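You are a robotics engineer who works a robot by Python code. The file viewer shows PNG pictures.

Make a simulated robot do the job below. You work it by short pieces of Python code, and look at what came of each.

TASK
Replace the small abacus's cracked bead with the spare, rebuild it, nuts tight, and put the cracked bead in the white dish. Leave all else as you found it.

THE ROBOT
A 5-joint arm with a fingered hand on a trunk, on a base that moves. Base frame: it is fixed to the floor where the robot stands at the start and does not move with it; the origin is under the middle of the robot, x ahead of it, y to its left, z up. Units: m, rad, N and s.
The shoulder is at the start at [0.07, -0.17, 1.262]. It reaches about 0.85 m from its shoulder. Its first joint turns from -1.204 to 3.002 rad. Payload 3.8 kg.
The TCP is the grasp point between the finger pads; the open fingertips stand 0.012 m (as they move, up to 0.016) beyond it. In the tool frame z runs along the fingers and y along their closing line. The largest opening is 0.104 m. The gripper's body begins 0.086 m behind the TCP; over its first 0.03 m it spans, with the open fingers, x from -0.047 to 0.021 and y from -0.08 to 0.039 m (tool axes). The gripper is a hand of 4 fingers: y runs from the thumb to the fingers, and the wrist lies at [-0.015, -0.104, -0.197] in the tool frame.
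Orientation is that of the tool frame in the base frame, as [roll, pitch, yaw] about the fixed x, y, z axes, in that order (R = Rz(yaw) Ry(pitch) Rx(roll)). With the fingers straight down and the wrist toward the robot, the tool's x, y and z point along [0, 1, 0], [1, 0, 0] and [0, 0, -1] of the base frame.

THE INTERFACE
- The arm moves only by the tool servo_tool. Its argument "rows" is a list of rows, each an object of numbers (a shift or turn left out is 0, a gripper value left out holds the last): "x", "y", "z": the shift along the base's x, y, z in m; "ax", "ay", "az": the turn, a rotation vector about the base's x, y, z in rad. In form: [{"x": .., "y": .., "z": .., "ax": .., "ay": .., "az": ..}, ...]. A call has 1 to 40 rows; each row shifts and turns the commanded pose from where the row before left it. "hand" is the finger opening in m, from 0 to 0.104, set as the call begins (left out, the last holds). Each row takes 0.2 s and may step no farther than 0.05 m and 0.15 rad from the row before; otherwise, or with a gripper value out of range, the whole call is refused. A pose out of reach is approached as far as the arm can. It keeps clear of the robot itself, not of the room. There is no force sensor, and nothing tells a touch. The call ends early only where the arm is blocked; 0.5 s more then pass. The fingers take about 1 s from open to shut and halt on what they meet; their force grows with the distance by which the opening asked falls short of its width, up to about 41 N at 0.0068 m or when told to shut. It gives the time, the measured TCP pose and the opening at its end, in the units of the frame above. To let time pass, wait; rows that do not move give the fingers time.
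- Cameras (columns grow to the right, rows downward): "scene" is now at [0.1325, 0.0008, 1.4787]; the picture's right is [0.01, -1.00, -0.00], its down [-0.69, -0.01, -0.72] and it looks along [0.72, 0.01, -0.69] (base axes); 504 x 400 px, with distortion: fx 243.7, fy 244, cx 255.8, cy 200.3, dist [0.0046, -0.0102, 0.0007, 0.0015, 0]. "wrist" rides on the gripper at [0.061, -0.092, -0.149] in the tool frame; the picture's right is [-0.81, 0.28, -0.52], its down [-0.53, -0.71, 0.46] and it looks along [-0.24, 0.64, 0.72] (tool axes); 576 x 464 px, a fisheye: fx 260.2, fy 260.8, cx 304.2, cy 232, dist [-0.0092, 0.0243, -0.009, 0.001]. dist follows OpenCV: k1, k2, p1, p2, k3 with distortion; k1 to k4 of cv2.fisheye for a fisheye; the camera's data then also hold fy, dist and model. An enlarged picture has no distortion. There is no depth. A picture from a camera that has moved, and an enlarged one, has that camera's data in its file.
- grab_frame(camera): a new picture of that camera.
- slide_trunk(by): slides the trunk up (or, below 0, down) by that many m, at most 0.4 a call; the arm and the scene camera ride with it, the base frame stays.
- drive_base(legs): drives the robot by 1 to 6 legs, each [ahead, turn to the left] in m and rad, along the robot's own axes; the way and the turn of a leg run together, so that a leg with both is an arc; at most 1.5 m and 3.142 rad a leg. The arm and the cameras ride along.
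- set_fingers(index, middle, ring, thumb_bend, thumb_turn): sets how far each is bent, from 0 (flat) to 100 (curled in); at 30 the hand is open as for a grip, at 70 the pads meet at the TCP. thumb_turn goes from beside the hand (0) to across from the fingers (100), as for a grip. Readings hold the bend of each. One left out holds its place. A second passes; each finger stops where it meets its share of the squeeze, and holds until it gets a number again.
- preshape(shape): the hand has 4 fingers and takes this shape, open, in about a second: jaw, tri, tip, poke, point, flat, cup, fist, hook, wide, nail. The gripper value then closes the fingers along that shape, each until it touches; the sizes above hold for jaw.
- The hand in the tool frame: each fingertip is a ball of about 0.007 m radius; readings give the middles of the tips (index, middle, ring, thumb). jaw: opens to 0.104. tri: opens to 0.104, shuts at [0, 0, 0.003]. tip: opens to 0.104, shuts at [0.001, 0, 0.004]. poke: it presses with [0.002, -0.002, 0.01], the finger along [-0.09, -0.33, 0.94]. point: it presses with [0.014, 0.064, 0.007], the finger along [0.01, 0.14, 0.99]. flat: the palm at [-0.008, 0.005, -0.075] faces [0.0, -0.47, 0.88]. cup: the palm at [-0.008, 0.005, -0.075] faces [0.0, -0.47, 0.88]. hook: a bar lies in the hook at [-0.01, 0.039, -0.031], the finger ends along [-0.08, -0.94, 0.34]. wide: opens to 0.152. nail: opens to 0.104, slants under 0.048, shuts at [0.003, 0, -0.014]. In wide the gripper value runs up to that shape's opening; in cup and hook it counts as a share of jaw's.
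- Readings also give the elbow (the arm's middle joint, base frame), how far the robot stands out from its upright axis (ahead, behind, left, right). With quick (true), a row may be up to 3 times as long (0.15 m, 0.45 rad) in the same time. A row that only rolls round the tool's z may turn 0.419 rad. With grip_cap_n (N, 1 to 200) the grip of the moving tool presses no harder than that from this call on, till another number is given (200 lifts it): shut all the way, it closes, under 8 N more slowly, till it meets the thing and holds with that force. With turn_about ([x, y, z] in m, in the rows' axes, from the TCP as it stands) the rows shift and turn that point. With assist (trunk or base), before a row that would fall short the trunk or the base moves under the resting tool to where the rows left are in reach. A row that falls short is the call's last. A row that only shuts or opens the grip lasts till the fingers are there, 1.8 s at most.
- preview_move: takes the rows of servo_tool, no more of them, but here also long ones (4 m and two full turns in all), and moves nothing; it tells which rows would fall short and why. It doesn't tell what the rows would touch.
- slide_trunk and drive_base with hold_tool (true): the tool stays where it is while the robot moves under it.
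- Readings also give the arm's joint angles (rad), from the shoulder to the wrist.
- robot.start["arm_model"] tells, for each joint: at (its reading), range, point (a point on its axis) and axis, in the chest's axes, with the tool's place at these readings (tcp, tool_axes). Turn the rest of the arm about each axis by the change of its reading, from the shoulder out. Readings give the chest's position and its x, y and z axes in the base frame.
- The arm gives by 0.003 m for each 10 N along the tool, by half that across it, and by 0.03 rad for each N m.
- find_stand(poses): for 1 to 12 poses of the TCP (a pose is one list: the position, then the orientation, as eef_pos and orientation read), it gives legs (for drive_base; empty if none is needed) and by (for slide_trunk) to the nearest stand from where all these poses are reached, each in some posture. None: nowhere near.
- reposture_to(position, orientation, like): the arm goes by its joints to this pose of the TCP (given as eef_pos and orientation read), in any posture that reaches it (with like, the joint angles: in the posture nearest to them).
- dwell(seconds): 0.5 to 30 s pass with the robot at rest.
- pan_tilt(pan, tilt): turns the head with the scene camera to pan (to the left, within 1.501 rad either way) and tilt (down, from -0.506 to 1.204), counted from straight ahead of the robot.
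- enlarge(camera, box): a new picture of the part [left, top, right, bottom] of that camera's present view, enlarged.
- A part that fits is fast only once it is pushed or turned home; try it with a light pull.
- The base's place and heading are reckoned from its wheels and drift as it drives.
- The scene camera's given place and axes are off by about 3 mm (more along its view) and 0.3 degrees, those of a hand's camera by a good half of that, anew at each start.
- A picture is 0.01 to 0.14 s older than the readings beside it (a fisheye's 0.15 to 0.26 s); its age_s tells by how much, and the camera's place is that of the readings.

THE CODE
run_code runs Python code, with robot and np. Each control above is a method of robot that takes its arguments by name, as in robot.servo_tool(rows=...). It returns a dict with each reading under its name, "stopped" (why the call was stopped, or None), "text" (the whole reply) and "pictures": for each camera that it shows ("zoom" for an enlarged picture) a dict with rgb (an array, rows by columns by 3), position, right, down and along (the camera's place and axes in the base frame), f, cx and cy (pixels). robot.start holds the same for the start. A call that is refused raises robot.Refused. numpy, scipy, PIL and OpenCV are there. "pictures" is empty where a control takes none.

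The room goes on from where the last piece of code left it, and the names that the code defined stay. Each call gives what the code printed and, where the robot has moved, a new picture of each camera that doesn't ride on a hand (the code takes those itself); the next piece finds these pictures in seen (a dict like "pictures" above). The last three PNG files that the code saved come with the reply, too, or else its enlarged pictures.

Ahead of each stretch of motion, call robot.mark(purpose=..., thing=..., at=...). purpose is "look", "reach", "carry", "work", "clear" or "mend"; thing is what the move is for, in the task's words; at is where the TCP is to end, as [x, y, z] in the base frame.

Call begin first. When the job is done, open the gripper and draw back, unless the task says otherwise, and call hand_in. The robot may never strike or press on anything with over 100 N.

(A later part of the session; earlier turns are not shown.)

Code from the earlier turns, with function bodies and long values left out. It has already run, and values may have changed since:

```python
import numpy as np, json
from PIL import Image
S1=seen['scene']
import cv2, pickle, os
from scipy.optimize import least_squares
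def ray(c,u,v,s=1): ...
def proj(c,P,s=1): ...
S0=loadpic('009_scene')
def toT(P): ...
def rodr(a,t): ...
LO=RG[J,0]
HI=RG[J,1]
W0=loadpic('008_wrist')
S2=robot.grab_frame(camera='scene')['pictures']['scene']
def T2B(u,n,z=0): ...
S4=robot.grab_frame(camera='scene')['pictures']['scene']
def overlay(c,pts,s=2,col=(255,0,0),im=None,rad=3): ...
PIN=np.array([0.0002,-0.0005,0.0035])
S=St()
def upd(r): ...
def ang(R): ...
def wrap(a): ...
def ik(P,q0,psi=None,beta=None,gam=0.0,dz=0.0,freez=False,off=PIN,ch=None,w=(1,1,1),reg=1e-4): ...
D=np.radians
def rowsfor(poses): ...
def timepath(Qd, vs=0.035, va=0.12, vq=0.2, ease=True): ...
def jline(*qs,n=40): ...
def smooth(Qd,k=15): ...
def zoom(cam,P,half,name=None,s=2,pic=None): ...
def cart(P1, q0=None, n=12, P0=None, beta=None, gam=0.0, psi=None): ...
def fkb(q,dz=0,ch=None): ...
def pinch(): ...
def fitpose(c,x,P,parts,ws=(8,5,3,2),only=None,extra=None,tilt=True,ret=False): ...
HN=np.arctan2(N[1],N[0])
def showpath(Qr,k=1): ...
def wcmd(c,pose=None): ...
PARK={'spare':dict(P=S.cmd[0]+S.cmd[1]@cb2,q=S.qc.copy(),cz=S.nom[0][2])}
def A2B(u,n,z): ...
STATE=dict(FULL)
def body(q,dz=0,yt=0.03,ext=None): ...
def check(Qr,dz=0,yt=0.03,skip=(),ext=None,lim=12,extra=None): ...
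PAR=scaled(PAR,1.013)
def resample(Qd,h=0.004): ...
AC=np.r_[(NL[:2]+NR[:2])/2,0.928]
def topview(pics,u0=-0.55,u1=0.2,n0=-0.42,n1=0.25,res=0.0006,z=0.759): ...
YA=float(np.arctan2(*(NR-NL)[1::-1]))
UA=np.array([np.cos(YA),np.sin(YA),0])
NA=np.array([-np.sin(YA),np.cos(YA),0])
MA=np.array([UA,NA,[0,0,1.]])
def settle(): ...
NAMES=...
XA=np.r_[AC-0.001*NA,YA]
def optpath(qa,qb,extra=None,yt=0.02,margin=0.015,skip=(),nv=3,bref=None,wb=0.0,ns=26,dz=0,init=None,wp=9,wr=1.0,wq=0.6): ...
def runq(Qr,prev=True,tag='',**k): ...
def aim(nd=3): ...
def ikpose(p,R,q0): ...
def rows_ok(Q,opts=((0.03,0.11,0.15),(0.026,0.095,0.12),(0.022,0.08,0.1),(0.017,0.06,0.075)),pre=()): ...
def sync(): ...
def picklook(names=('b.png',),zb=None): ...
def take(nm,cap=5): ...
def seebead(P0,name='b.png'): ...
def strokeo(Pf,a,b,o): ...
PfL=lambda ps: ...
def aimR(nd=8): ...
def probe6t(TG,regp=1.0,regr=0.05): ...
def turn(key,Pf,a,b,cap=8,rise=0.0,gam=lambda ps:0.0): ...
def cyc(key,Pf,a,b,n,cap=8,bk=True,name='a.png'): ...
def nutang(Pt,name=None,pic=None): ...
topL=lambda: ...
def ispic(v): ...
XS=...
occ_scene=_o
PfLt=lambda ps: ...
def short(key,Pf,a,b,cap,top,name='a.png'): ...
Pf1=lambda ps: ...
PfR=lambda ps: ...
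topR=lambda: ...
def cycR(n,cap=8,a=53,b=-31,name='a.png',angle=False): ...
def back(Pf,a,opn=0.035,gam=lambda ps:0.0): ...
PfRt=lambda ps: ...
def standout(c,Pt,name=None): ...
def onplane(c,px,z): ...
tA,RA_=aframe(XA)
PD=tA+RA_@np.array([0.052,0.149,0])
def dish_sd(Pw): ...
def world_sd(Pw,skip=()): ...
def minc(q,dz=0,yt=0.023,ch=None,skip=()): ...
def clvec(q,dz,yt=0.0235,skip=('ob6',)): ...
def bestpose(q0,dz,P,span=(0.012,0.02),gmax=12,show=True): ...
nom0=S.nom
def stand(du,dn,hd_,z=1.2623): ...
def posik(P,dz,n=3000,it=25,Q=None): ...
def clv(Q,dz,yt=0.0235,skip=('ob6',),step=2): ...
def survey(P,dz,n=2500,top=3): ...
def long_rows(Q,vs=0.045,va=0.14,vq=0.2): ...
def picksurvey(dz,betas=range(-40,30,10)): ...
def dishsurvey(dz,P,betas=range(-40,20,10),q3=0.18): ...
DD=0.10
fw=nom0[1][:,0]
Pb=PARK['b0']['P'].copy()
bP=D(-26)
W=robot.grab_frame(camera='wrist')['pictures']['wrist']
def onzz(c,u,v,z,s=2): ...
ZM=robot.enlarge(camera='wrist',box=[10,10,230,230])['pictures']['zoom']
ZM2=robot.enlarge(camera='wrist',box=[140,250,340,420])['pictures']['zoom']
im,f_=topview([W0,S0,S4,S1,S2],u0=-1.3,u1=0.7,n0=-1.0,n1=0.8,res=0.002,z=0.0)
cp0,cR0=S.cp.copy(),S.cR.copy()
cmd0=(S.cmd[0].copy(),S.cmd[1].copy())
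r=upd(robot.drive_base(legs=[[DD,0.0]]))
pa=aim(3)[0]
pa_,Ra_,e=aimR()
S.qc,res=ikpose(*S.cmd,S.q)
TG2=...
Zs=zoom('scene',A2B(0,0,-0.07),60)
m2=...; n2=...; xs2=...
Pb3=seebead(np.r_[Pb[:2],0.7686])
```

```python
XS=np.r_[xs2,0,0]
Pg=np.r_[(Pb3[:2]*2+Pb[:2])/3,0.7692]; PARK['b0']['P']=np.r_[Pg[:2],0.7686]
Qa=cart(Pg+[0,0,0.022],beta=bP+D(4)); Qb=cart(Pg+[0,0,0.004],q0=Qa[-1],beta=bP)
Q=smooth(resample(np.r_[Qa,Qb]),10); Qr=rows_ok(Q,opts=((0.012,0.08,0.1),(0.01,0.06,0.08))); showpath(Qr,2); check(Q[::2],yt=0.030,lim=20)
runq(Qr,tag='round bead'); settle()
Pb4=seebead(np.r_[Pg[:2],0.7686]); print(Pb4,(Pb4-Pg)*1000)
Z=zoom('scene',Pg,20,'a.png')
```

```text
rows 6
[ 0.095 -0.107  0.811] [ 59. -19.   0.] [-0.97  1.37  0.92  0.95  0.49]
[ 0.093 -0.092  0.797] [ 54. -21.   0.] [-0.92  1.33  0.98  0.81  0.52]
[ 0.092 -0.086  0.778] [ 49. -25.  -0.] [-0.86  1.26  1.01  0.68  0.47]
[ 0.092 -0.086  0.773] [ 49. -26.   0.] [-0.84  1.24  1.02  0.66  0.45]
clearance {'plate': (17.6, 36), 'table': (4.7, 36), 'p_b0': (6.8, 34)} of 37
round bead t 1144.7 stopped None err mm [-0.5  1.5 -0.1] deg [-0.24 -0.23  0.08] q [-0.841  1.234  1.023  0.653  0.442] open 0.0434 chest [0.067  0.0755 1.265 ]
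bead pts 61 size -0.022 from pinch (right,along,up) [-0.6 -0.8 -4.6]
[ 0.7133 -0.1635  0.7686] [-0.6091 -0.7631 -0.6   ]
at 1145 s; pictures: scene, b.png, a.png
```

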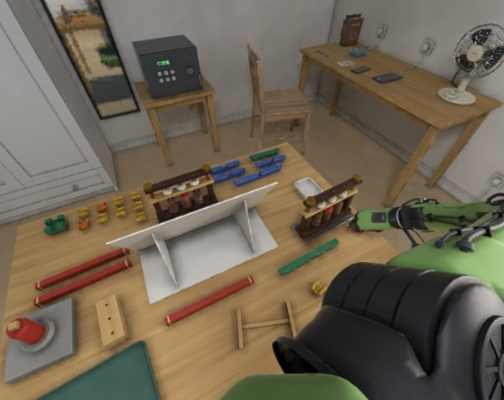

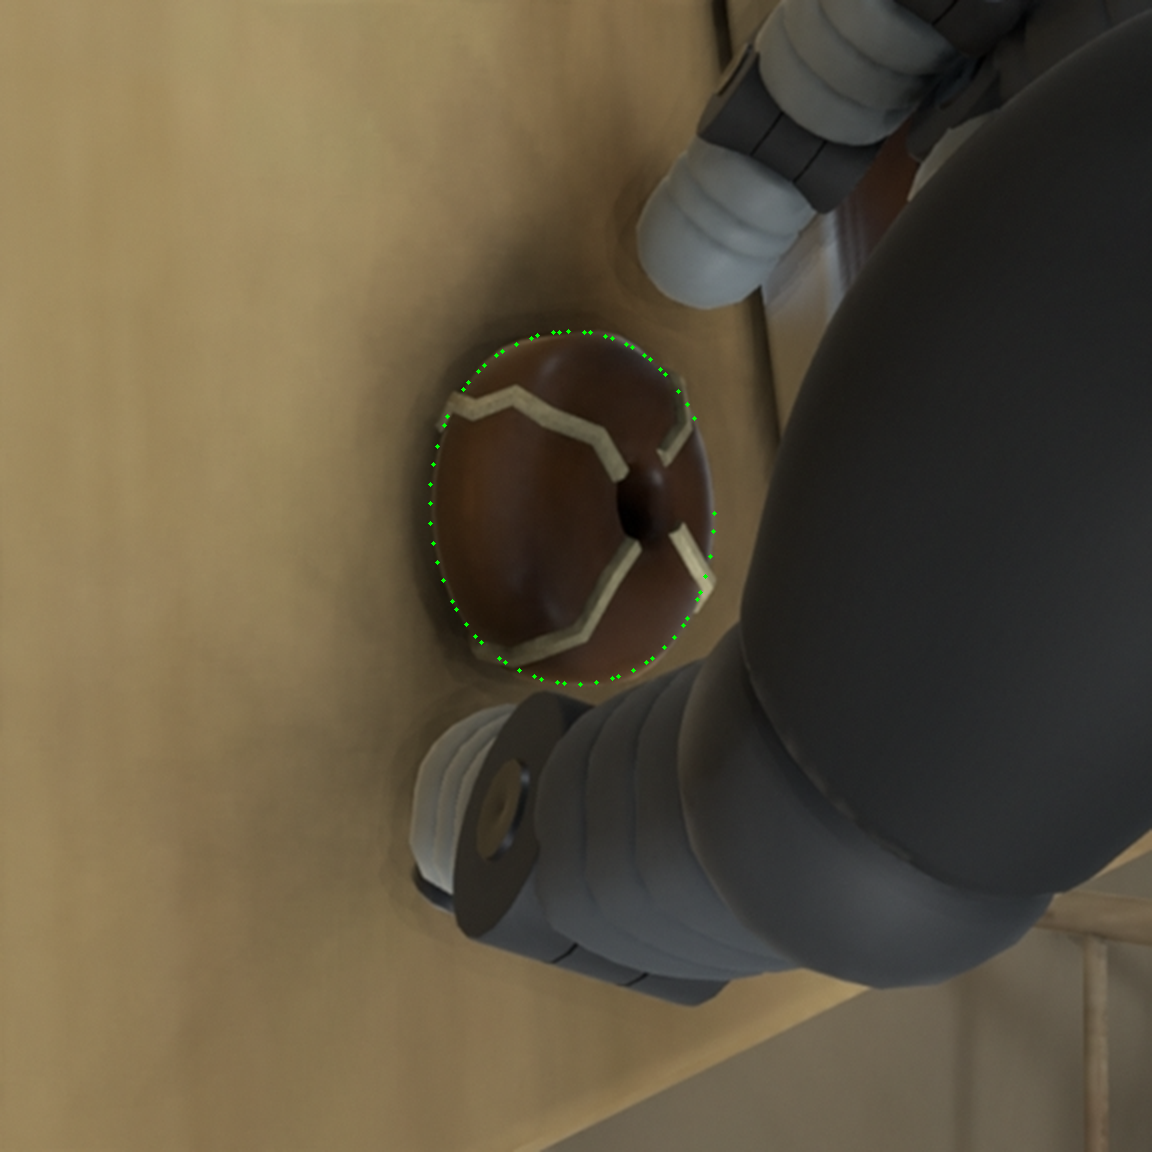

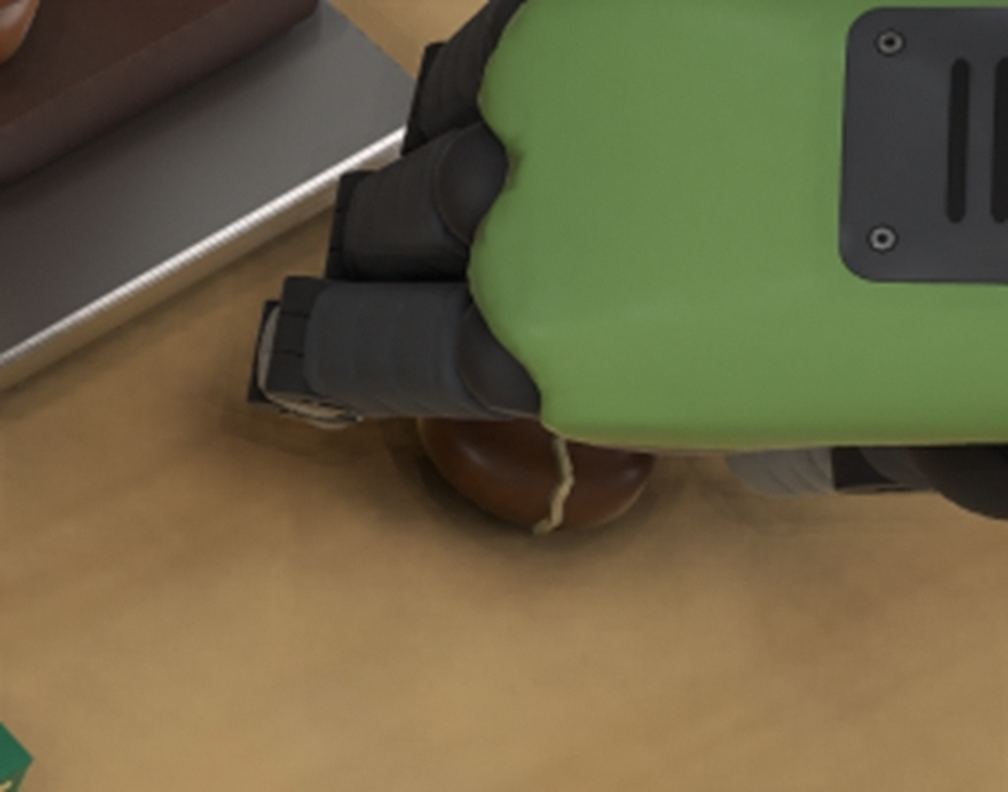

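```python
Q=cart(np.r_[Pb4[:2],0.7688],beta=bP,n=4); runq(timepath(Q,vs=0.004),tag='down')
off=take('b0',cap=6); print(off)
```

```text
down t 1146.2 stopped None err mm [-0.6  0.4  0.6] deg [-0.25 -0.23 -0.03] q [-0.833  1.22   1.028  0.625  0.452] open 0.0434 chest [0.0666 0.0757 1.265 ]
grip t 1146.9 stopped None err mm [-0.7  0.8  0.8] deg [-0.15 -0.23 -0.04] q [-0.833  1.22   1.028  0.625  0.452] open 0.027 chest [0.0649 0.0753 1.2644]
[[-0.0016, 0.0229, 0.0054], [-0.0016, -0.023, 0.0029]] [57.0, 93.0, 95.0, 59.0, 100.0]
bead pts 35 size -0.029 from pinch (right,along,up) [-0.  -0.8 -0.5]
off [ 0.5 -1.3  3.9] tips [ 0.0191 -0.021 ]
[ 0.0005 -0.0013  0.0039]
at 1148 s; pictures: scene, b.png
```

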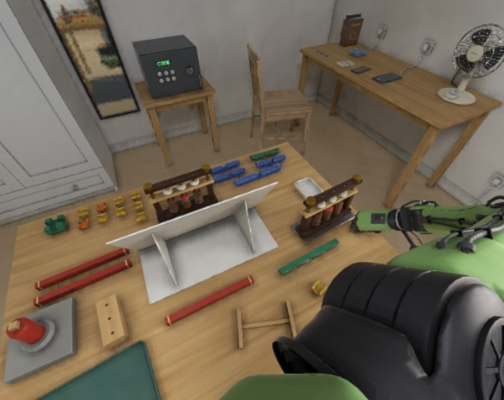

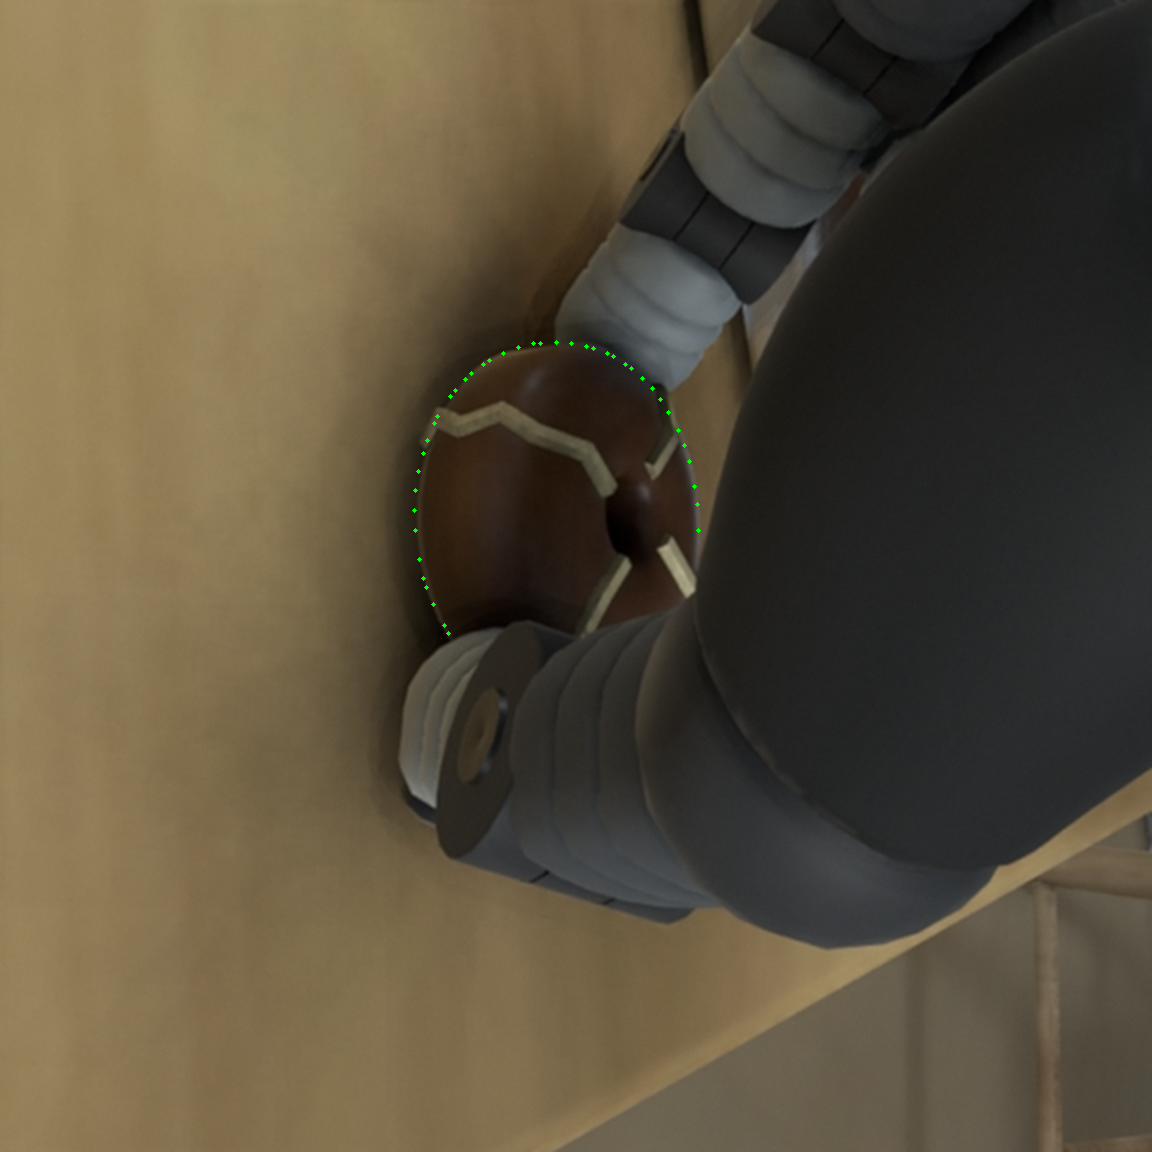

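```python
exb=np.array([[off[0]+0.008*np.cos(a),off[1]+0.008*np.sin(a),off[2],0.009] for a in np.linspace(0,6.28,9)[:-1]])
def relpose(P,q0,yt=0.027,wb=0.25,bt=bP,q3=0.24):
    def f(q):
        p,R=fkb(q); d=p+R@PIN-P; c=clvec(q,0,yt); a=ang(R); big=np.array([v for k,v in c.items() if k not in('dish','table')])
        return np.r_[d*300,np.maximum(0,0.045-big)*12,max(0,0.006-c['dish'])*80,a[2]*0.8,(a[1]-bt)*wb,max(0,q3-q[2])*5]
    s=least_squares(f,q0,bounds=(LO+0.05,HI-0.05),max_nfev=80); return s.x
def desc(q,yt=0.027):
    p,R=fkb(q); c=clvec(q,0,yt); print(q.round(2),(RA_.T@(p+R@PIN-PD)*1000).round(1),np.degrees(ang(R)-[HN,0,0]).round(),{k:round(v*1000) for k,v in c.items() if v<0.045})
for du,dn in ((0,0),(0,-0.005),(-0.005,-0.005),(0.004,-0.004),(0,-0.010)):
    q=relpose(PD+du*UA+dn*NA+[0,0,0.001],np.array([0.83,0.68,0.22,-0.77,0.22])); desc(q)
```

```text
[ 0.82  0.69  0.23 -0.77  0.38] [ 0.  -0.1  1.1] [-43. -16.   6.] {'nutL': 34, 'pin-1': 36, 'table': 2, 'dish': 4}
[ 0.82  0.69  0.23 -0.79  0.31] [ 0. -5.  1.] [-40. -18.   8.] {'nutL': 35, 'pin-1': 36, 'table': 2, 'dish': 6}
[ 0.83  0.68  0.23 -0.79  0.2 ] [-4.9 -5.   1.1] [-36. -21.  10.] {'nutL': 36, 'pin-1': 38, 'table': 1, 'dish': 4}
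[ 0.82  0.69  0.22 -0.75  0.25] [ 4.  -4.1  1.1] [-37. -20.   8.] {'top': 44, 'nutL': 34, 'pin-1': 35, 'table': 2, 'dish': 4}
[ 0.82  0.69  0.23 -0.81  0.31] [ -0. -10.   1.] [-41. -19.   9.] {'nutL': 36, 'pin-1': 37, 'table': 1, 'dish': 5}
at 1148 s; pictures: none, as the robot has not moved
```

```python
PDr=PD-0.004*NA+[0,0,0.003]
qrel=relpose(PDr,np.array([0.82,0.69,0.23,-0.79,0.35]),wb=0.12); desc(qrel)
qhov=relpose(PDr+[0,0,0.026],qrel,wb=0.12,q3=0.3); desc(qhov)
qtop=relpose(PDr+[0,0,0.075],qhov,wb=0.12,q3=0.4); desc(qtop)
Qa=cart(pinch()+[0,0,0.03]-0.008*NA,beta=bP+D(5))
def via(P,q0,bt=D(-20)):
    def f(q):
        p,R=fkb(q); a=ang(R); return np.r_[(p+R@PIN-P)*50,a[2]*0.4,(a[1]-bt)*0.3,(q-q0)*0.25]
    return least_squares(f,q0,bounds=(LO+0.05,HI-0.05)).x
res_=[]
for name,W_ in (('over',[(0.10,-0.10,0.88),(0.11,-0.07,0.98),(0.09,0.05,1.0),(0.06,0.14,0.93)]),('round',[(0.15,-0.10,0.85),(0.20,-0.04,0.90),(0.19,0.06,0.92),(0.12,0.13,0.90)])):
    init=[via(T2B(*w),Qa[-1]+(qtop-Qa[-1])*(i+1)/5) for i,w in enumerate(W_)]
    Qm=optpath(Qa[-1],qtop,exb,0.021,margin=0.04,nv=4,init=init,ns=34,bref=D(-20),wb=0.03)
    Q=smooth(resample(np.r_[Qa,Qm,jline(qtop,qhov)]),8); print(name); showpath(timepath(Q,vs=0.03,va=0.11,vq=0.15),2); check(Q[::2],yt=0.021,extra=exb,lim=45); res_.append(Q)
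```

```text
[ 0.82  0.69  0.24 -0.79  0.32] [-0. -4.  3.] [-41. -18.   8.] {'nutL': 37, 'pin-1': 38, 'table': 4, 'dish': 6}
[ 0.69  0.71  0.53 -1.08  0.86] [ 0. -4. 29.] [-67.  -8.   4.] {'nutL': 45, 'pin-1': 44, 'table': 31, 'dish': 13}
[ 0.46  0.76  1.   -1.18  0.41] [-0. -4. 78.] [-37. -26.   0.] {}
over
[ 0.092 -0.09   0.779] [ 50. -24.   0.] [-0.87  1.26  1.01  0.7   0.47]
[ 0.114 -0.089  0.819] [ 54. -22.  -1.] [-0.9   1.34  0.87  0.92  0.52]
[ 0.153 -0.078  0.861] [ 52. -24.  -2.] [-0.84  1.37  0.7   1.06  0.58]
[ 0.184 -0.054  0.903] [ 48. -26.  -2.] [-0.79  1.43  0.59  1.08  0.67]
[ 0.2   -0.003  0.922] [ 39. -29.  -1.] [-0.75  1.48  0.67  0.86  0.79]
[0.2   0.04  0.923] [ 31. -34.  -3.] [-0.68  1.49  0.81  0.57  0.85]
[0.193 0.073 0.923] [ 23. -38.  -6.] [-0.6   1.46  0.95  0.28  0.86]
[0.182 0.098 0.927] [ 15. -41. -10.] [-0.51  1.42  1.09 -0.01  0.86]
[0.168 0.113 0.933] [  6. -43. -14.] [-0.39  1.35  1.22 -0.31  0.83]
[0.151 0.12  0.937] [ -4. -43. -16.] [-0.24  1.25  1.32 -0.6   0.75]
[0.125 0.123 0.927] [-15. -41. -15.] [-0.03  1.09  1.36 -0.89  0.6 ]
[0.091 0.133 0.899] [-26. -34. -10.] [ 0.2   0.92  1.28 -1.09  0.46]
[0.065 0.144 0.863] [-34. -28.  -3.] [ 0.4   0.8   1.08 -1.16  0.42]
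[0.059 0.148 0.839] [-44. -21.   0.] [ 0.51  0.75  0.89 -1.16  0.52]
[0.06  0.148 0.822] [-54. -15.   1.] [ 0.59  0.73  0.73 -1.12  0.67]
[0.056 0.147 0.805] [-65. -10.   3.] [ 0.67  0.72  0.57 -1.09  0.83]
[0.055 0.147 0.802] [-67.  -8.   4.] [ 0.69  0.71  0.53 -1.08  0.86]
clearance {'plate': (22.6, 0), 'base': (43.5, 0), 'mid': (42.6, 47), 'top': (32.2, 243), 'nutL': (43.5, 277), 'nutR': (42.0, 88), 'rod0': (41.2, 255), 'rod1': (35.1, 232), 'rod2': (42.4, 211), 'pin-1': (43.5, 426), 'ob6': (26.2, 442), 'table': (-5.2, 0), 'dish': (16.2, 442)} of 443
round
[ 0.092 -0.09   0.779] [ 50. -24.   0.] [-0.87  1.26  1.01  0.7   0.47]
[ 0.118 -0.088  0.809] [ 48. -21.  -1.] [-0.88  1.32  0.89  0.83  0.59]
[ 0.158 -0.076  0.827] [ 36. -21.  -3.] [-0.8   1.31  0.78  0.81  0.75]
[ 0.19  -0.055  0.846] [ 24. -21.  -5.] [-0.73  1.32  0.73  0.72  0.92]
[ 0.208 -0.012  0.868] [ 12. -22.  -9.] [-0.67  1.36  0.79  0.5   1.09]
[0.204 0.041 0.889] [  3. -25. -13.] [-0.6   1.39  0.93  0.2   1.18]
[0.189 0.081 0.908] [ -4. -27. -18.] [-0.5   1.38  1.08 -0.1   1.2 ]
[0.171 0.105 0.919] [-12. -29. -22.] [-0.35  1.31  1.21 -0.39  1.12]
[0.144 0.121 0.913] [-21. -28. -23.] [-0.12  1.14  1.28 -0.69  0.94]
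[0.106 0.137 0.888] [-31. -26. -16.] [ 0.16  0.94  1.22 -0.96  0.68]
[0.072 0.144 0.86 ] [-36. -26.  -5.] [ 0.38  0.8   1.06 -1.12  0.48]
[0.058 0.148 0.839] [-43. -22.   0.] [ 0.51  0.75  0.9  -1.16  0.51]
[0.06  0.148 0.822] [-54. -15.   1.] [ 0.59  0.73  0.73 -1.12  0.67]
[0.056 0.147 0.805] [-65. -10.   3.] [ 0.67  0.72  0.57 -1.09  0.83]
[0.055 0.147 0.802] [-67.  -8.   4.] [ 0.69  0.71  0.53 -1.08  0.86]
clearance {'plate': (22.6, 0), 'base': (43.5, 0), 'postR': (43.7, 54), 'mid': (39.4, 58), 'top': (33.7, 197), 'nutL': (44.8, 388), 'nutR': (41.0, 190), 'rod1': (38.0, 187), 'rod2': (44.5, 164), 'pin-1': (43.5, 372), 'pin1': (39.5, 180), 'ob6': (25.9, 388), 'table': (-5.2, 0), 'dish': (16.0, 388)} of 389
at 1148 s; pictures: none, as the robot has not moved
```

```python
def updown(P,q0,psi,yt=0.021):
    def f(q):
        p,R=fkb(q); d=p+R@PIN-P; c=clvec(q,0,yt); a=ang(R); big=np.array([v for k,v in c.items() if k not in('dish','table')])
        return np.r_[d*300,np.maximum(0,0.042-big)*12,(a[2]-D(4))*0.6,wrap(a[0]-psi)*0.8,(q-q0)*0.1]
    return least_squares(f,q0,bounds=(LO+0.05,HI-0.05),max_nfev=60).x
psr=ang(fkb(qrel)[1])[0]; Qd=[qrel]
for h_ in (0.006,0.014,0.026,0.04,0.055,0.075): Qd.append(updown(PDr+[0,0,h_]+UA*0.01*(h_/0.075)**2,Qd[-1],psr+D(5)*h_/0.075)); desc(Qd[-1],0.021)
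Qd=np.array(Qd)[::-1]; qtop=Qd[0]; qhov=Qd[3]
W_=[(0.15,-0.10,0.85),(0.20,-0.04,0.90),(0.19,0.06,0.92),(0.12,0.13,0.90)]
init=[via(T2B(*w),Qa[-1]+(qtop-Qa[-1])*(i+1)/5) for i,w in enumerate(W_)]
Qm=optpath(Qa[-1],qtop,exb,0.021,margin=0.042,nv=4,init=init,ns=34,bref=D(-22),wb=0.05)
Q=smooth(resample(np.r_[Qa,Qm,Qd[:4]]),10); Qr=rows_ok(Q,opts=((0.028,0.11,0.14),(0.024,0.095,0.12),(0.02,0.08,0.1))); showpath(Qr,2); check(Q[::2],yt=0.021,extra=exb,lim=45)
print(robot.preview_move(rows=rowsfor([fkb(q) for q in Qr]))['text'])
```

```text
[ 0.82  0.69  0.26 -0.83  0.31] [ 0.1 -4.   9. ] [-41. -19.   9.] {'nutL': 42, 'pin-1': 43, 'table': 10, 'dish': 11}
[ 0.76  0.69  0.38 -0.92  0.31] [ 0.3 -4.  17. ] [-41. -20.   9.] {'nutL': 42, 'pin-1': 42, 'table': 18, 'dish': 14}
[ 0.69  0.7   0.53 -1.    0.32] [ 1.2 -4.  29. ] [-40. -22.   8.] {'nutL': 42, 'pin-1': 41, 'table': 30, 'dish': 19}
[ 0.62  0.71  0.68 -1.07  0.33] [ 2.8 -4.  43. ] [-39. -24.   6.] {'nutL': 43, 'pin-1': 42, 'table': 45, 'dish': 29}
[ 0.56  0.73  0.8  -1.12  0.33] [ 5.4 -4.  58. ] [-37. -26.   4.] {'pin-1': 44, 'dish': 42}
[ 0.55  0.75  0.87 -1.17  0.3 ] [10. -4. 78.] [-36. -28.   4.] {}
rows 26
[ 0.092 -0.09   0.78 ] [ 50. -24.   0.] [-0.87  1.26  1.01  0.71  0.47]
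[ 0.118 -0.089  0.809] [ 48. -21.  -1.] [-0.88  1.32  0.89  0.84  0.6 ]
[ 0.16  -0.078  0.828] [ 36. -21.  -3.] [-0.81  1.32  0.78  0.81  0.76]
[ 0.192 -0.057  0.847] [ 23. -21.  -5.] [-0.74  1.33  0.73  0.72  0.94]
[ 0.21  -0.013  0.868] [ 12. -22.  -8.] [-0.68  1.37  0.79  0.49  1.1 ]
[0.207 0.036 0.888] [  3. -24. -12.] [-0.61  1.39  0.92  0.21  1.19]
[0.194 0.076 0.907] [ -4. -27. -17.] [-0.52  1.39  1.06 -0.06  1.22]
[0.179 0.101 0.921] [-11. -29. -22.] [-0.38  1.33  1.18 -0.34  1.15]
[0.159 0.117 0.919] [-20. -29. -24.] [-0.17  1.19  1.25 -0.62  0.98]
[0.128 0.133 0.899] [-28. -28. -18.] [ 0.1   1.    1.22 -0.88  0.71]
[0.099 0.142 0.872] [-34. -28.  -7.] [ 0.36  0.85  1.05 -1.06  0.48]
[0.064 0.147 0.846] [-36. -27.   4.] [ 0.55  0.75  0.85 -1.15  0.31]
[0.057 0.147 0.808] [-39. -23.   7.] [ 0.66  0.71  0.59 -1.03  0.32]
[0.056 0.147 0.802] [-40. -22.   8.] [ 0.69  0.7   0.53 -1.    0.32]
clearance {'plate': (22.6, 0), 'base': (43.5, 0), 'postR': (44.8, 38), 'mid': (41.3, 58), 'top': (35.6, 198), 'nutL': (42.1, 384), 'nutR': (42.9, 197), 'rod1': (40.1, 189), 'pin-1': (41.3, 373), 'pin1': (41.5, 183), 'ob6': (24.1, 384), 'table': (-5.2, 0), 'dish': (18.8, 384)} of 385
every row is in reach
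fingertips at the last pose, as now bent (base frame): [[0.892, 0.011, 0.798], [0.876, 0.025, 0.854], [0.875, 0.012, 0.868], [0.852, 0.012, 0.805]]
at 1148 s; pictures: scene
```

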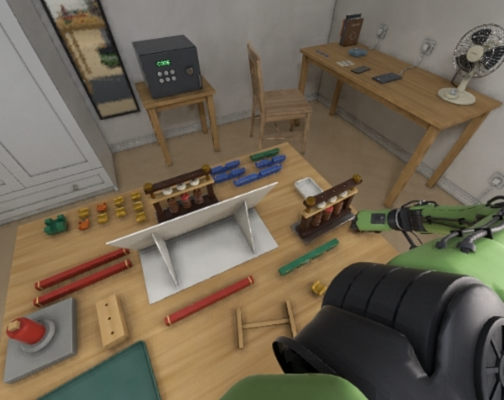

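```python
def armview(name='a.png',half=110,P=None):
    B=body(S.qc,0,0.021); Z=zoom('scene',B[-8,:3] if P is None else P,half); im=cv2.resize(Z['rgb'],None,fx=2.5,fy=2.5,interpolation=cv2.INTER_CUBIC)
    sh=XS[:3]-XA[:3]
    for x in B[np.flatnonzero(B[:,3]>0.017)]:
        v=x[:3]+sh-Z['position']; dist_=np.linalg.norm(v); v/=dist_; e1=np.cross(v,[0,0,1.]); e1/=np.linalg.norm(e1); e2=np.cross(v,e1); a=np.linspace(0,6.28,40)
        px=proj(Z,x[:3]+sh+x[3]*(np.outer(np.cos(a),e1)+np.outer(np.sin(a),e2)))*2.5
        for p in px: cv2.circle(im,tuple(int(k) for k in p),1,(255,0,255),-1)
    Image.fromarray(im).save(name)
armview()
```

```text
at 1148 s; pictures: a.png
```

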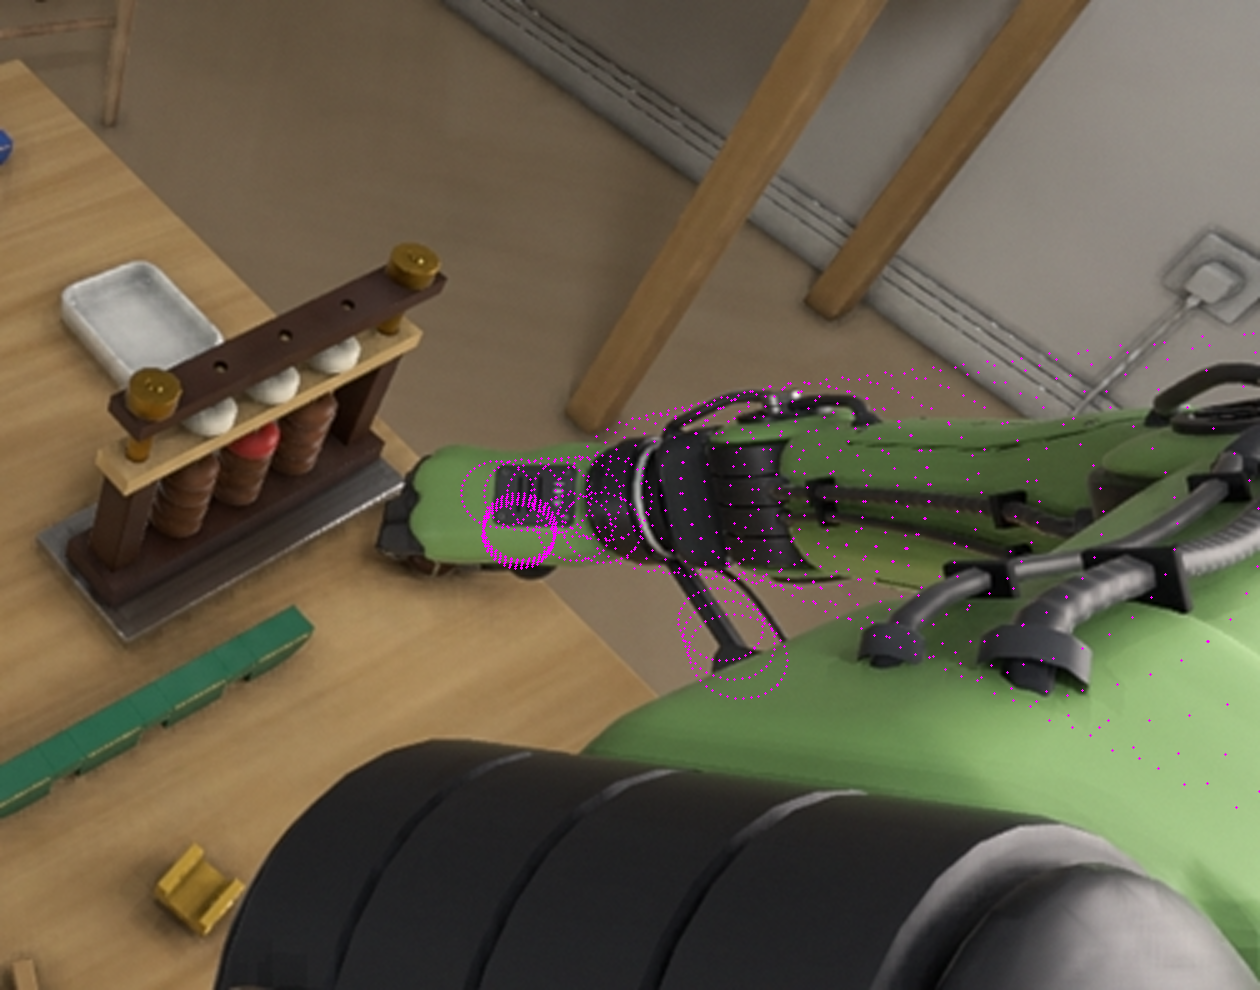

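```python
robot.mark(purpose='carry',thing=NAMES['b0'],at=fkb(qrel)[0].tolist())
runq(Qr,tag='over dish'); settle(); print(S.tips[[0,3]],S.qc)
ZDw2=wcmd(zoom('wrist',PD,110)); Image.fromarray(ZDw2['rgb']).resize((1152,1152),Image.LANCZOS).save('b.png')
ZDs2=zoom('scene',A2B(0.0,0.07,-0.05),70,'a.png')
```

```text
over dish t 1153.6 stopped None err mm [-0.1 -0.  -0.4] deg [-0.37 -0.12  0.37] q [ 0.682  0.7    0.548 -1.009  0.319] open 0.025 chest [0.0644 0.0746 1.2628]
[[-0.0005  0.0202  0.0042]
 [ 0.0008 -0.0218  0.0026]] [ 0.694   0.7003  0.5307 -1.0034  0.3186]
at 1154 s; pictures: scene, b.png, a.png
```

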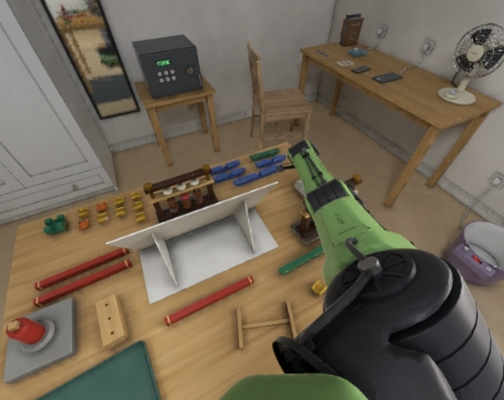

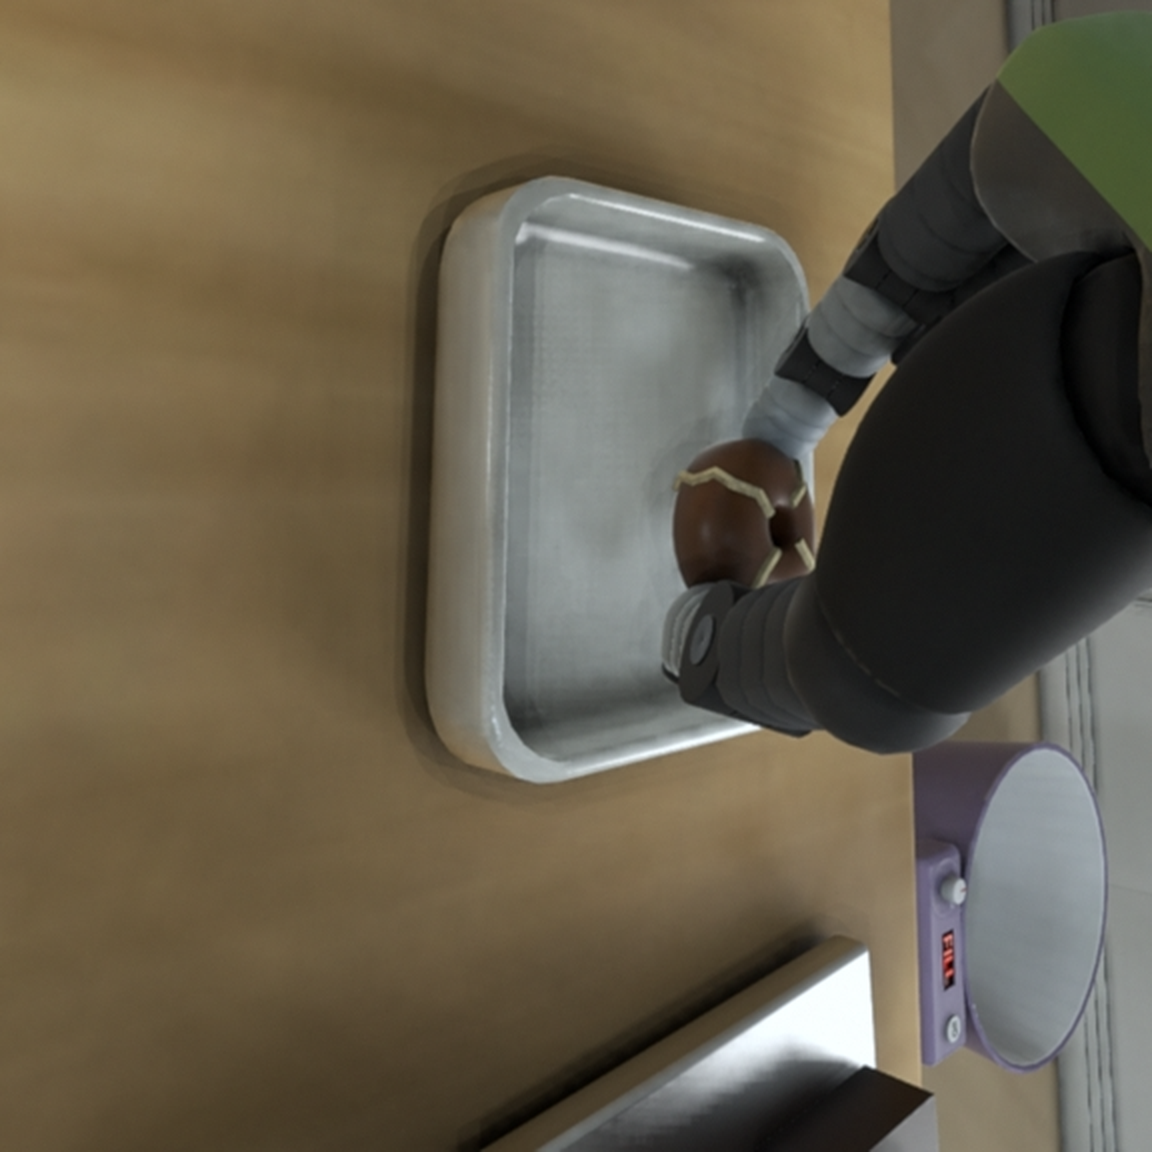

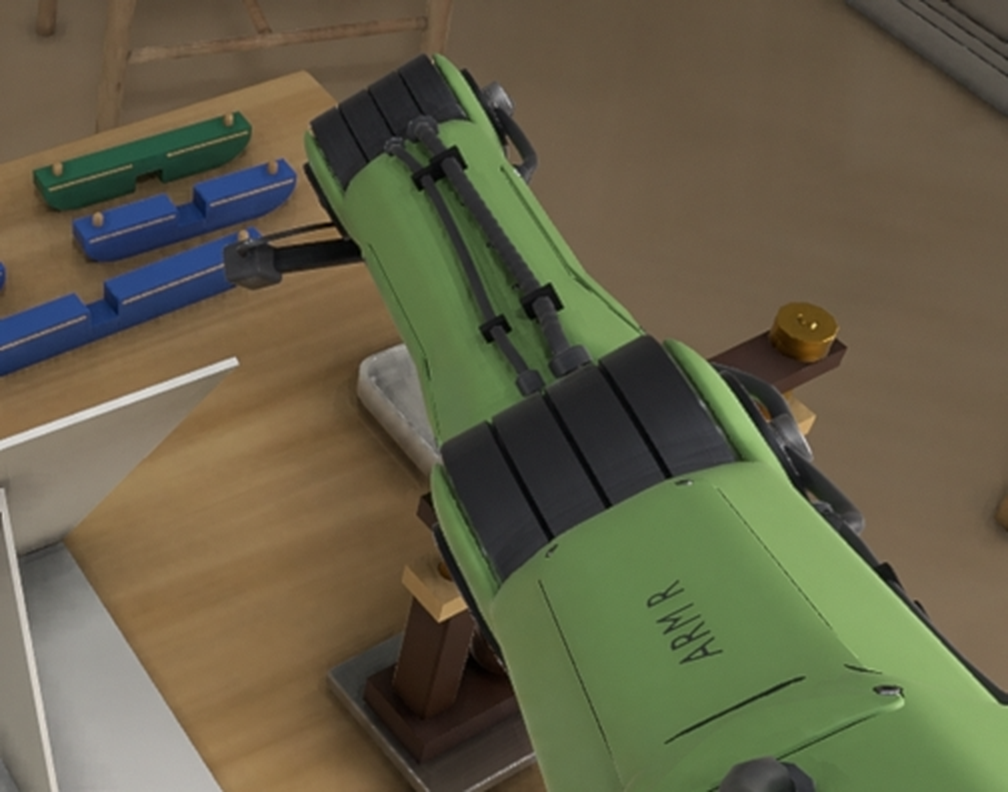

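```python
Rd=RA_@rodr(np.array([0,0,1.]),D(-2.3))
def rrect(hu,hn,r,z,n=14):
    P=[]
    for k,(su,sn) in enumerate(((1,1),(-1,1),(-1,-1),(1,-1))):
        a=np.linspace(k*np.pi/2,(k+1)*np.pi/2,5); P+=list(np.c_[su*(hu-r)+r*np.cos(a),sn*(hn-r)+r*np.sin(a),0*a+z])
    P=np.array(P+[P[0]]); out=[]
    for a_,b_ in zip(P[:-1],P[1:]): m=max(1,int(np.linalg.norm(b_-a_)/0.004)); out+=list(a_+(b_-a_)*np.arange(m)[:,None]/m)
    return np.array(out)
obs={'rimo':[(502,240),(495,450),(490,690),(580,182),(760,225),(810,330),(570,778),(750,731)],'rimi':[(514,260),(510,480),(504,690),(600,197),(750,237)],'foot':[(441,270),(433,470),(427,680)]}
def model(x):
    C=np.r_[PD[:2],0]+Rd@[x[0],x[1],0]; R_=Rd@rodr(np.array([0,0,1.]),x[3])
    return {'rimo':C+rrect(0.039,0.0495,0.012,0.782+x[2])@R_.T,'rimi':C+rrect(0.0345,0.045,0.008,0.782+x[2])@R_.T,'foot':C+rrect(0.039,0.0495,0.012,0.7625+x[2])@R_.T}
def segd(p,L):
    A_,B_=L,np.roll(L,-1,0); t=np.clip(((p-A_)*(B_-A_)).sum(1)/((B_-A_)**2).sum(1),0,1); return np.linalg.norm(A_+t[:,None]*(B_-A_)-p,axis=1).min()
def f(x):
    M=model(x); return np.array([segd(np.array(p)/2.,proj(ZDw2,M[k])) for k,v in obs.items() for p in v])
s=least_squares(f,np.zeros(4),x_scale=0.001,diff_step=None); print((s.x*[1000,1000,1000,57.3]).round(1),s.fun.round(1))
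M=model(s.x); im=overlay(ZDw2,np.vstack(list(M.values())),2,(255,0,255),rad=2)
im=overlay(ZDw2,np.r_[PD[:2],0]+Rd@[s.x[0],s.x[1],0]+rrect(0.0345,0.045,0.008,0.765+s.x[2])@Rd.T,2,(0,255,0),im=im,rad=2); Image.fromarray(im).save('b.png')
print(picklook(zb=pinch()[2]-0.0005) - pinch())
```

```text
[ 3.2  6.5 -0.  -1.8] [1.4 0.6 1.2 2.4 1.6 1.1 1.6 0.5 4.1 3.7 4.3 4.7 1.8 3.1 2.7 3.4]
bead pts 36 size -0.04 from pinch (right,along,up) [ 1.2 -0.3 -0.5]
[-0.0003 -0.0012 -0.0005]
at 1154 s; pictures: b.png
```

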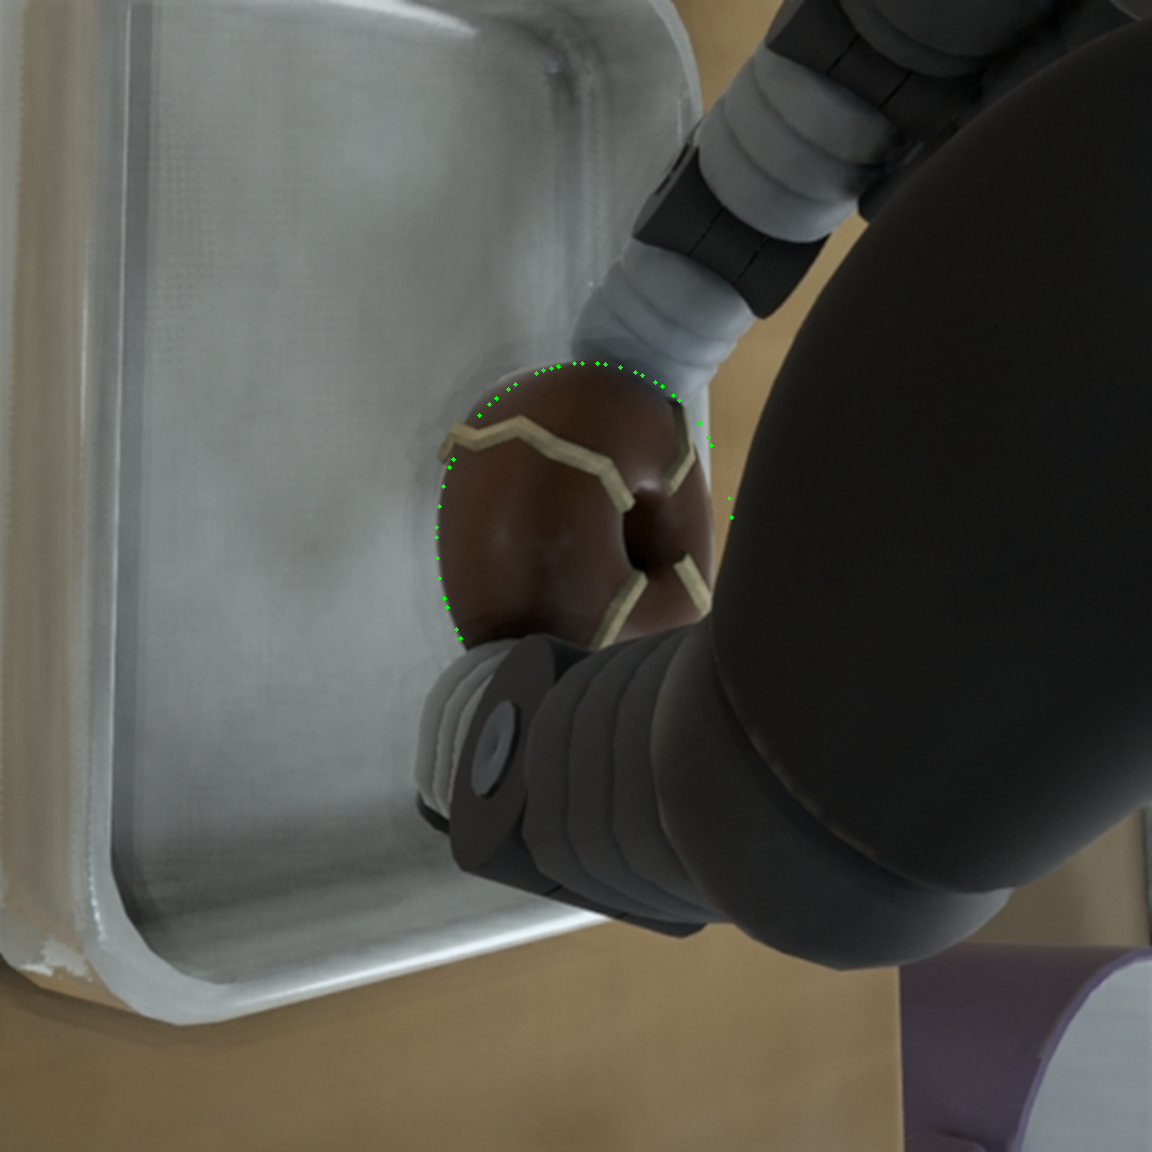

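```python
def model(x):
    C=np.r_[PD[:2],0]+Rd@[x[0],x[1],0]; R_=Rd@rodr(np.array([0,0,1.]),x[3]); hu,hn,H,w=0.039+x[4],0.0495+x[5],0.021+x[6],0.0045+x[7]
    return {'rimo':C+rrect(hu,hn,0.012,0.761+H+x[2])@R_.T,'rimi':C+rrect(hu-w,hn-w,0.008,0.761+H+x[2])@R_.T,'foot':C+rrect(hu,hn,0.012,0.7625+x[2])@R_.T}
sc_=np.array([1e-3,1e-3,1e-3,0.01,1e-3,1e-3,1e-3,1e-3])
g=lambda y:np.r_[f(y*sc_),y[4:7]*0.7,y[2]*0.3,y[7]*0.2]
s=least_squares(g,np.array([3,6,0.5,-1,0.3,0.3,0.3,0.3]),diff_step=None); print(s.x.round(1),s.fun.round(1))
xd=s.x*sc_; M=model(xd); im=overlay(ZDw2,np.vstack(list(M.values())),2,(255,0,255),rad=2)
im=overlay(ZDw2,np.r_[PD[:2],0]+Rd@[xd[0],xd[1],0]+rrect(0.0345,0.045,0.008,0.765+xd[2])@Rd.T,2,(0,255,0),im=im,rad=2)
pl=np.array([[PAR['Lp'],n_,z_] for n_ in np.linspace(-0.04,PAR['Wp'],20) for z_ in (PAR['zp'],)]+[[u_,PAR['Wp'],z_] for u_ in np.linspace(0,PAR['Lp'],30) for z_ in (PAR['zp'],-0.167)])
im=overlay(ZDw2,tA+pl@RA_.T,2,(0,255,255),im=im,rad=2); Image.fromarray(im).save('b.png')
print('plate corner',(RA_.T@(onzz(ZDw2,866,946,0.928+PAR['zp'])-tA)*1000).round(1),PAR['Lp'],PAR['Wp'])
```

```text
[ 4.4  6.  -0.4 -3.1 -0.2  0.3 -0.9 -2. ] [ 0.1  0.6  0.   0.4  0.1  0.   0.4  0.5  0.2  0.5  0.   1.3  1.1  0.2  0.3  0.4 -0.2  0.2 -0.7 -0.1 -0.4]
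plate corner [ 112.    48.4 -155.6] 0.11353870429703407 0.043399414982847384
at 1154 s; pictures: b.png
```

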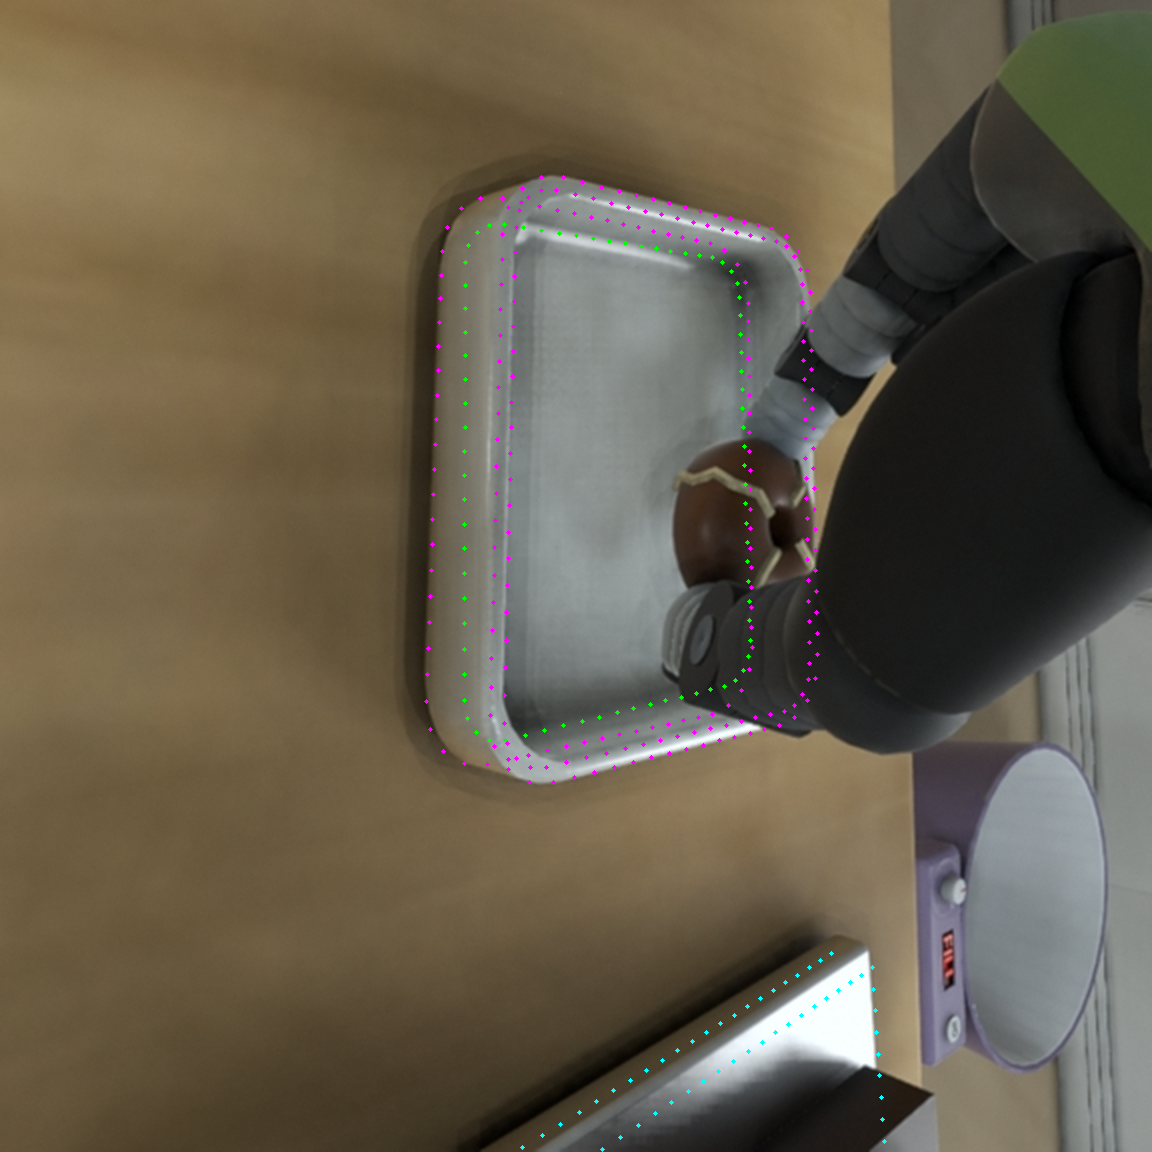

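```python
print(sync())
PD0=PD.copy(); PD=PD0+Rd@[xd[0],xd[1],0]; XA0=XA.copy(); XA=XA0+np.r_[0.004*NA,0]
PDr=np.r_[(PD-0.006*NA-0.001*UA)[:2],0.7752]
def updown2(P,q0,psi,yt=0.027):
    def f(q):
        p,R=fkb(q); d=p+R@PIN-P; c=clvec(q,0,yt); a=ang(R); big=np.array([v for k,v in c.items() if k not in('dish','table')])
        return np.r_[d*300,np.maximum(0,0.040-big)*12,a[2]*0.8,wrap(a[0]-psi)*0.8,max(0,0.25-q[2])*5,(q-q0)*0.05]
    return least_squares(f,q0,bounds=(LO+0.05,HI-0.05),max_nfev=60).x
qrel=updown2(PDr,qrel,psr); desc(qrel)
P0=pinch(); Qd2=[S.qc]
for t in (0.3,0.6,0.85):
    P=P0+(PDr-P0)*[min(1,t*1.6),min(1,t*1.6),t]; q,_,e=ik(P,S.qc+(qrel-S.qc)*t,psi=ang(S.cmd[1])[0]+t*(ang(fkb(qrel)[1])[0]-ang(S.cmd[1])[0]),gam=ang(S.cmd[1])[2]+t*(ang(fkb(qrel)[1])[2]-ang(S.cmd[1])[2])); Qd2.append(q); desc(q,0.021)
Qd2.append(qrel); Q=smooth(resample(np.array(Qd2)),4); Qr=rows_ok(Q,opts=((0.007,0.05,0.07),(0.005,0.04,0.05))); showpath(Qr); check(Q[::3],yt=0.021,extra=exb,lim=45,skip=('ob6',))
```

```text
[-0.1 -0.2 -0.2]
[ 0.81  0.69  0.25 -0.77  0.38] [-1.  -6.   2.7] [-43. -16.   6.] {'top': 43, 'nutL': 33, 'pin-1': 34, 'table': 4, 'dish': 4}
[ 0.72  0.7   0.46 -0.94  0.34] [-2.2 -8.1 21. ] [-41. -21.   7.] {'nutL': 38, 'pin-1': 39, 'table': 23, 'dish': 16}
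[ 0.76  0.69  0.36 -0.87  0.35] [-1.1 -6.2 13.2] [-42. -19.   7.] {'nutL': 36, 'pin-1': 37, 'table': 15, 'dish': 13}
[ 0.79  0.69  0.3  -0.81  0.37] [-1.  -6.   6.6] [-42. -17.   6.] {'top': 45, 'nutL': 34, 'pin-1': 35, 'table': 9, 'dish': 9}
Traceback (most recent call last):
  File "code358", line 13, in <module>
    Qd2.append(qrel); Q=smooth(resample(np.array(Qd2)),4); Qr=rows_ok(Q,opts=((0.007,0.05,0.07),(0.005,0.04,0.05))); showpath(Qr); check(Q[::3],yt=0.021,extra=exb,lim=45,skip=('ob6',))
                                                              ~~~~~~~^^^^^^^^^^^^^^^^^^^^^^^^^^^^^^^^^^^^^^^^^^^^^^
  File "code182", line 13, in rows_ok
    raise RuntimeError('no rows')
RuntimeError: no rows
at 1154 s; pictures: scene
```

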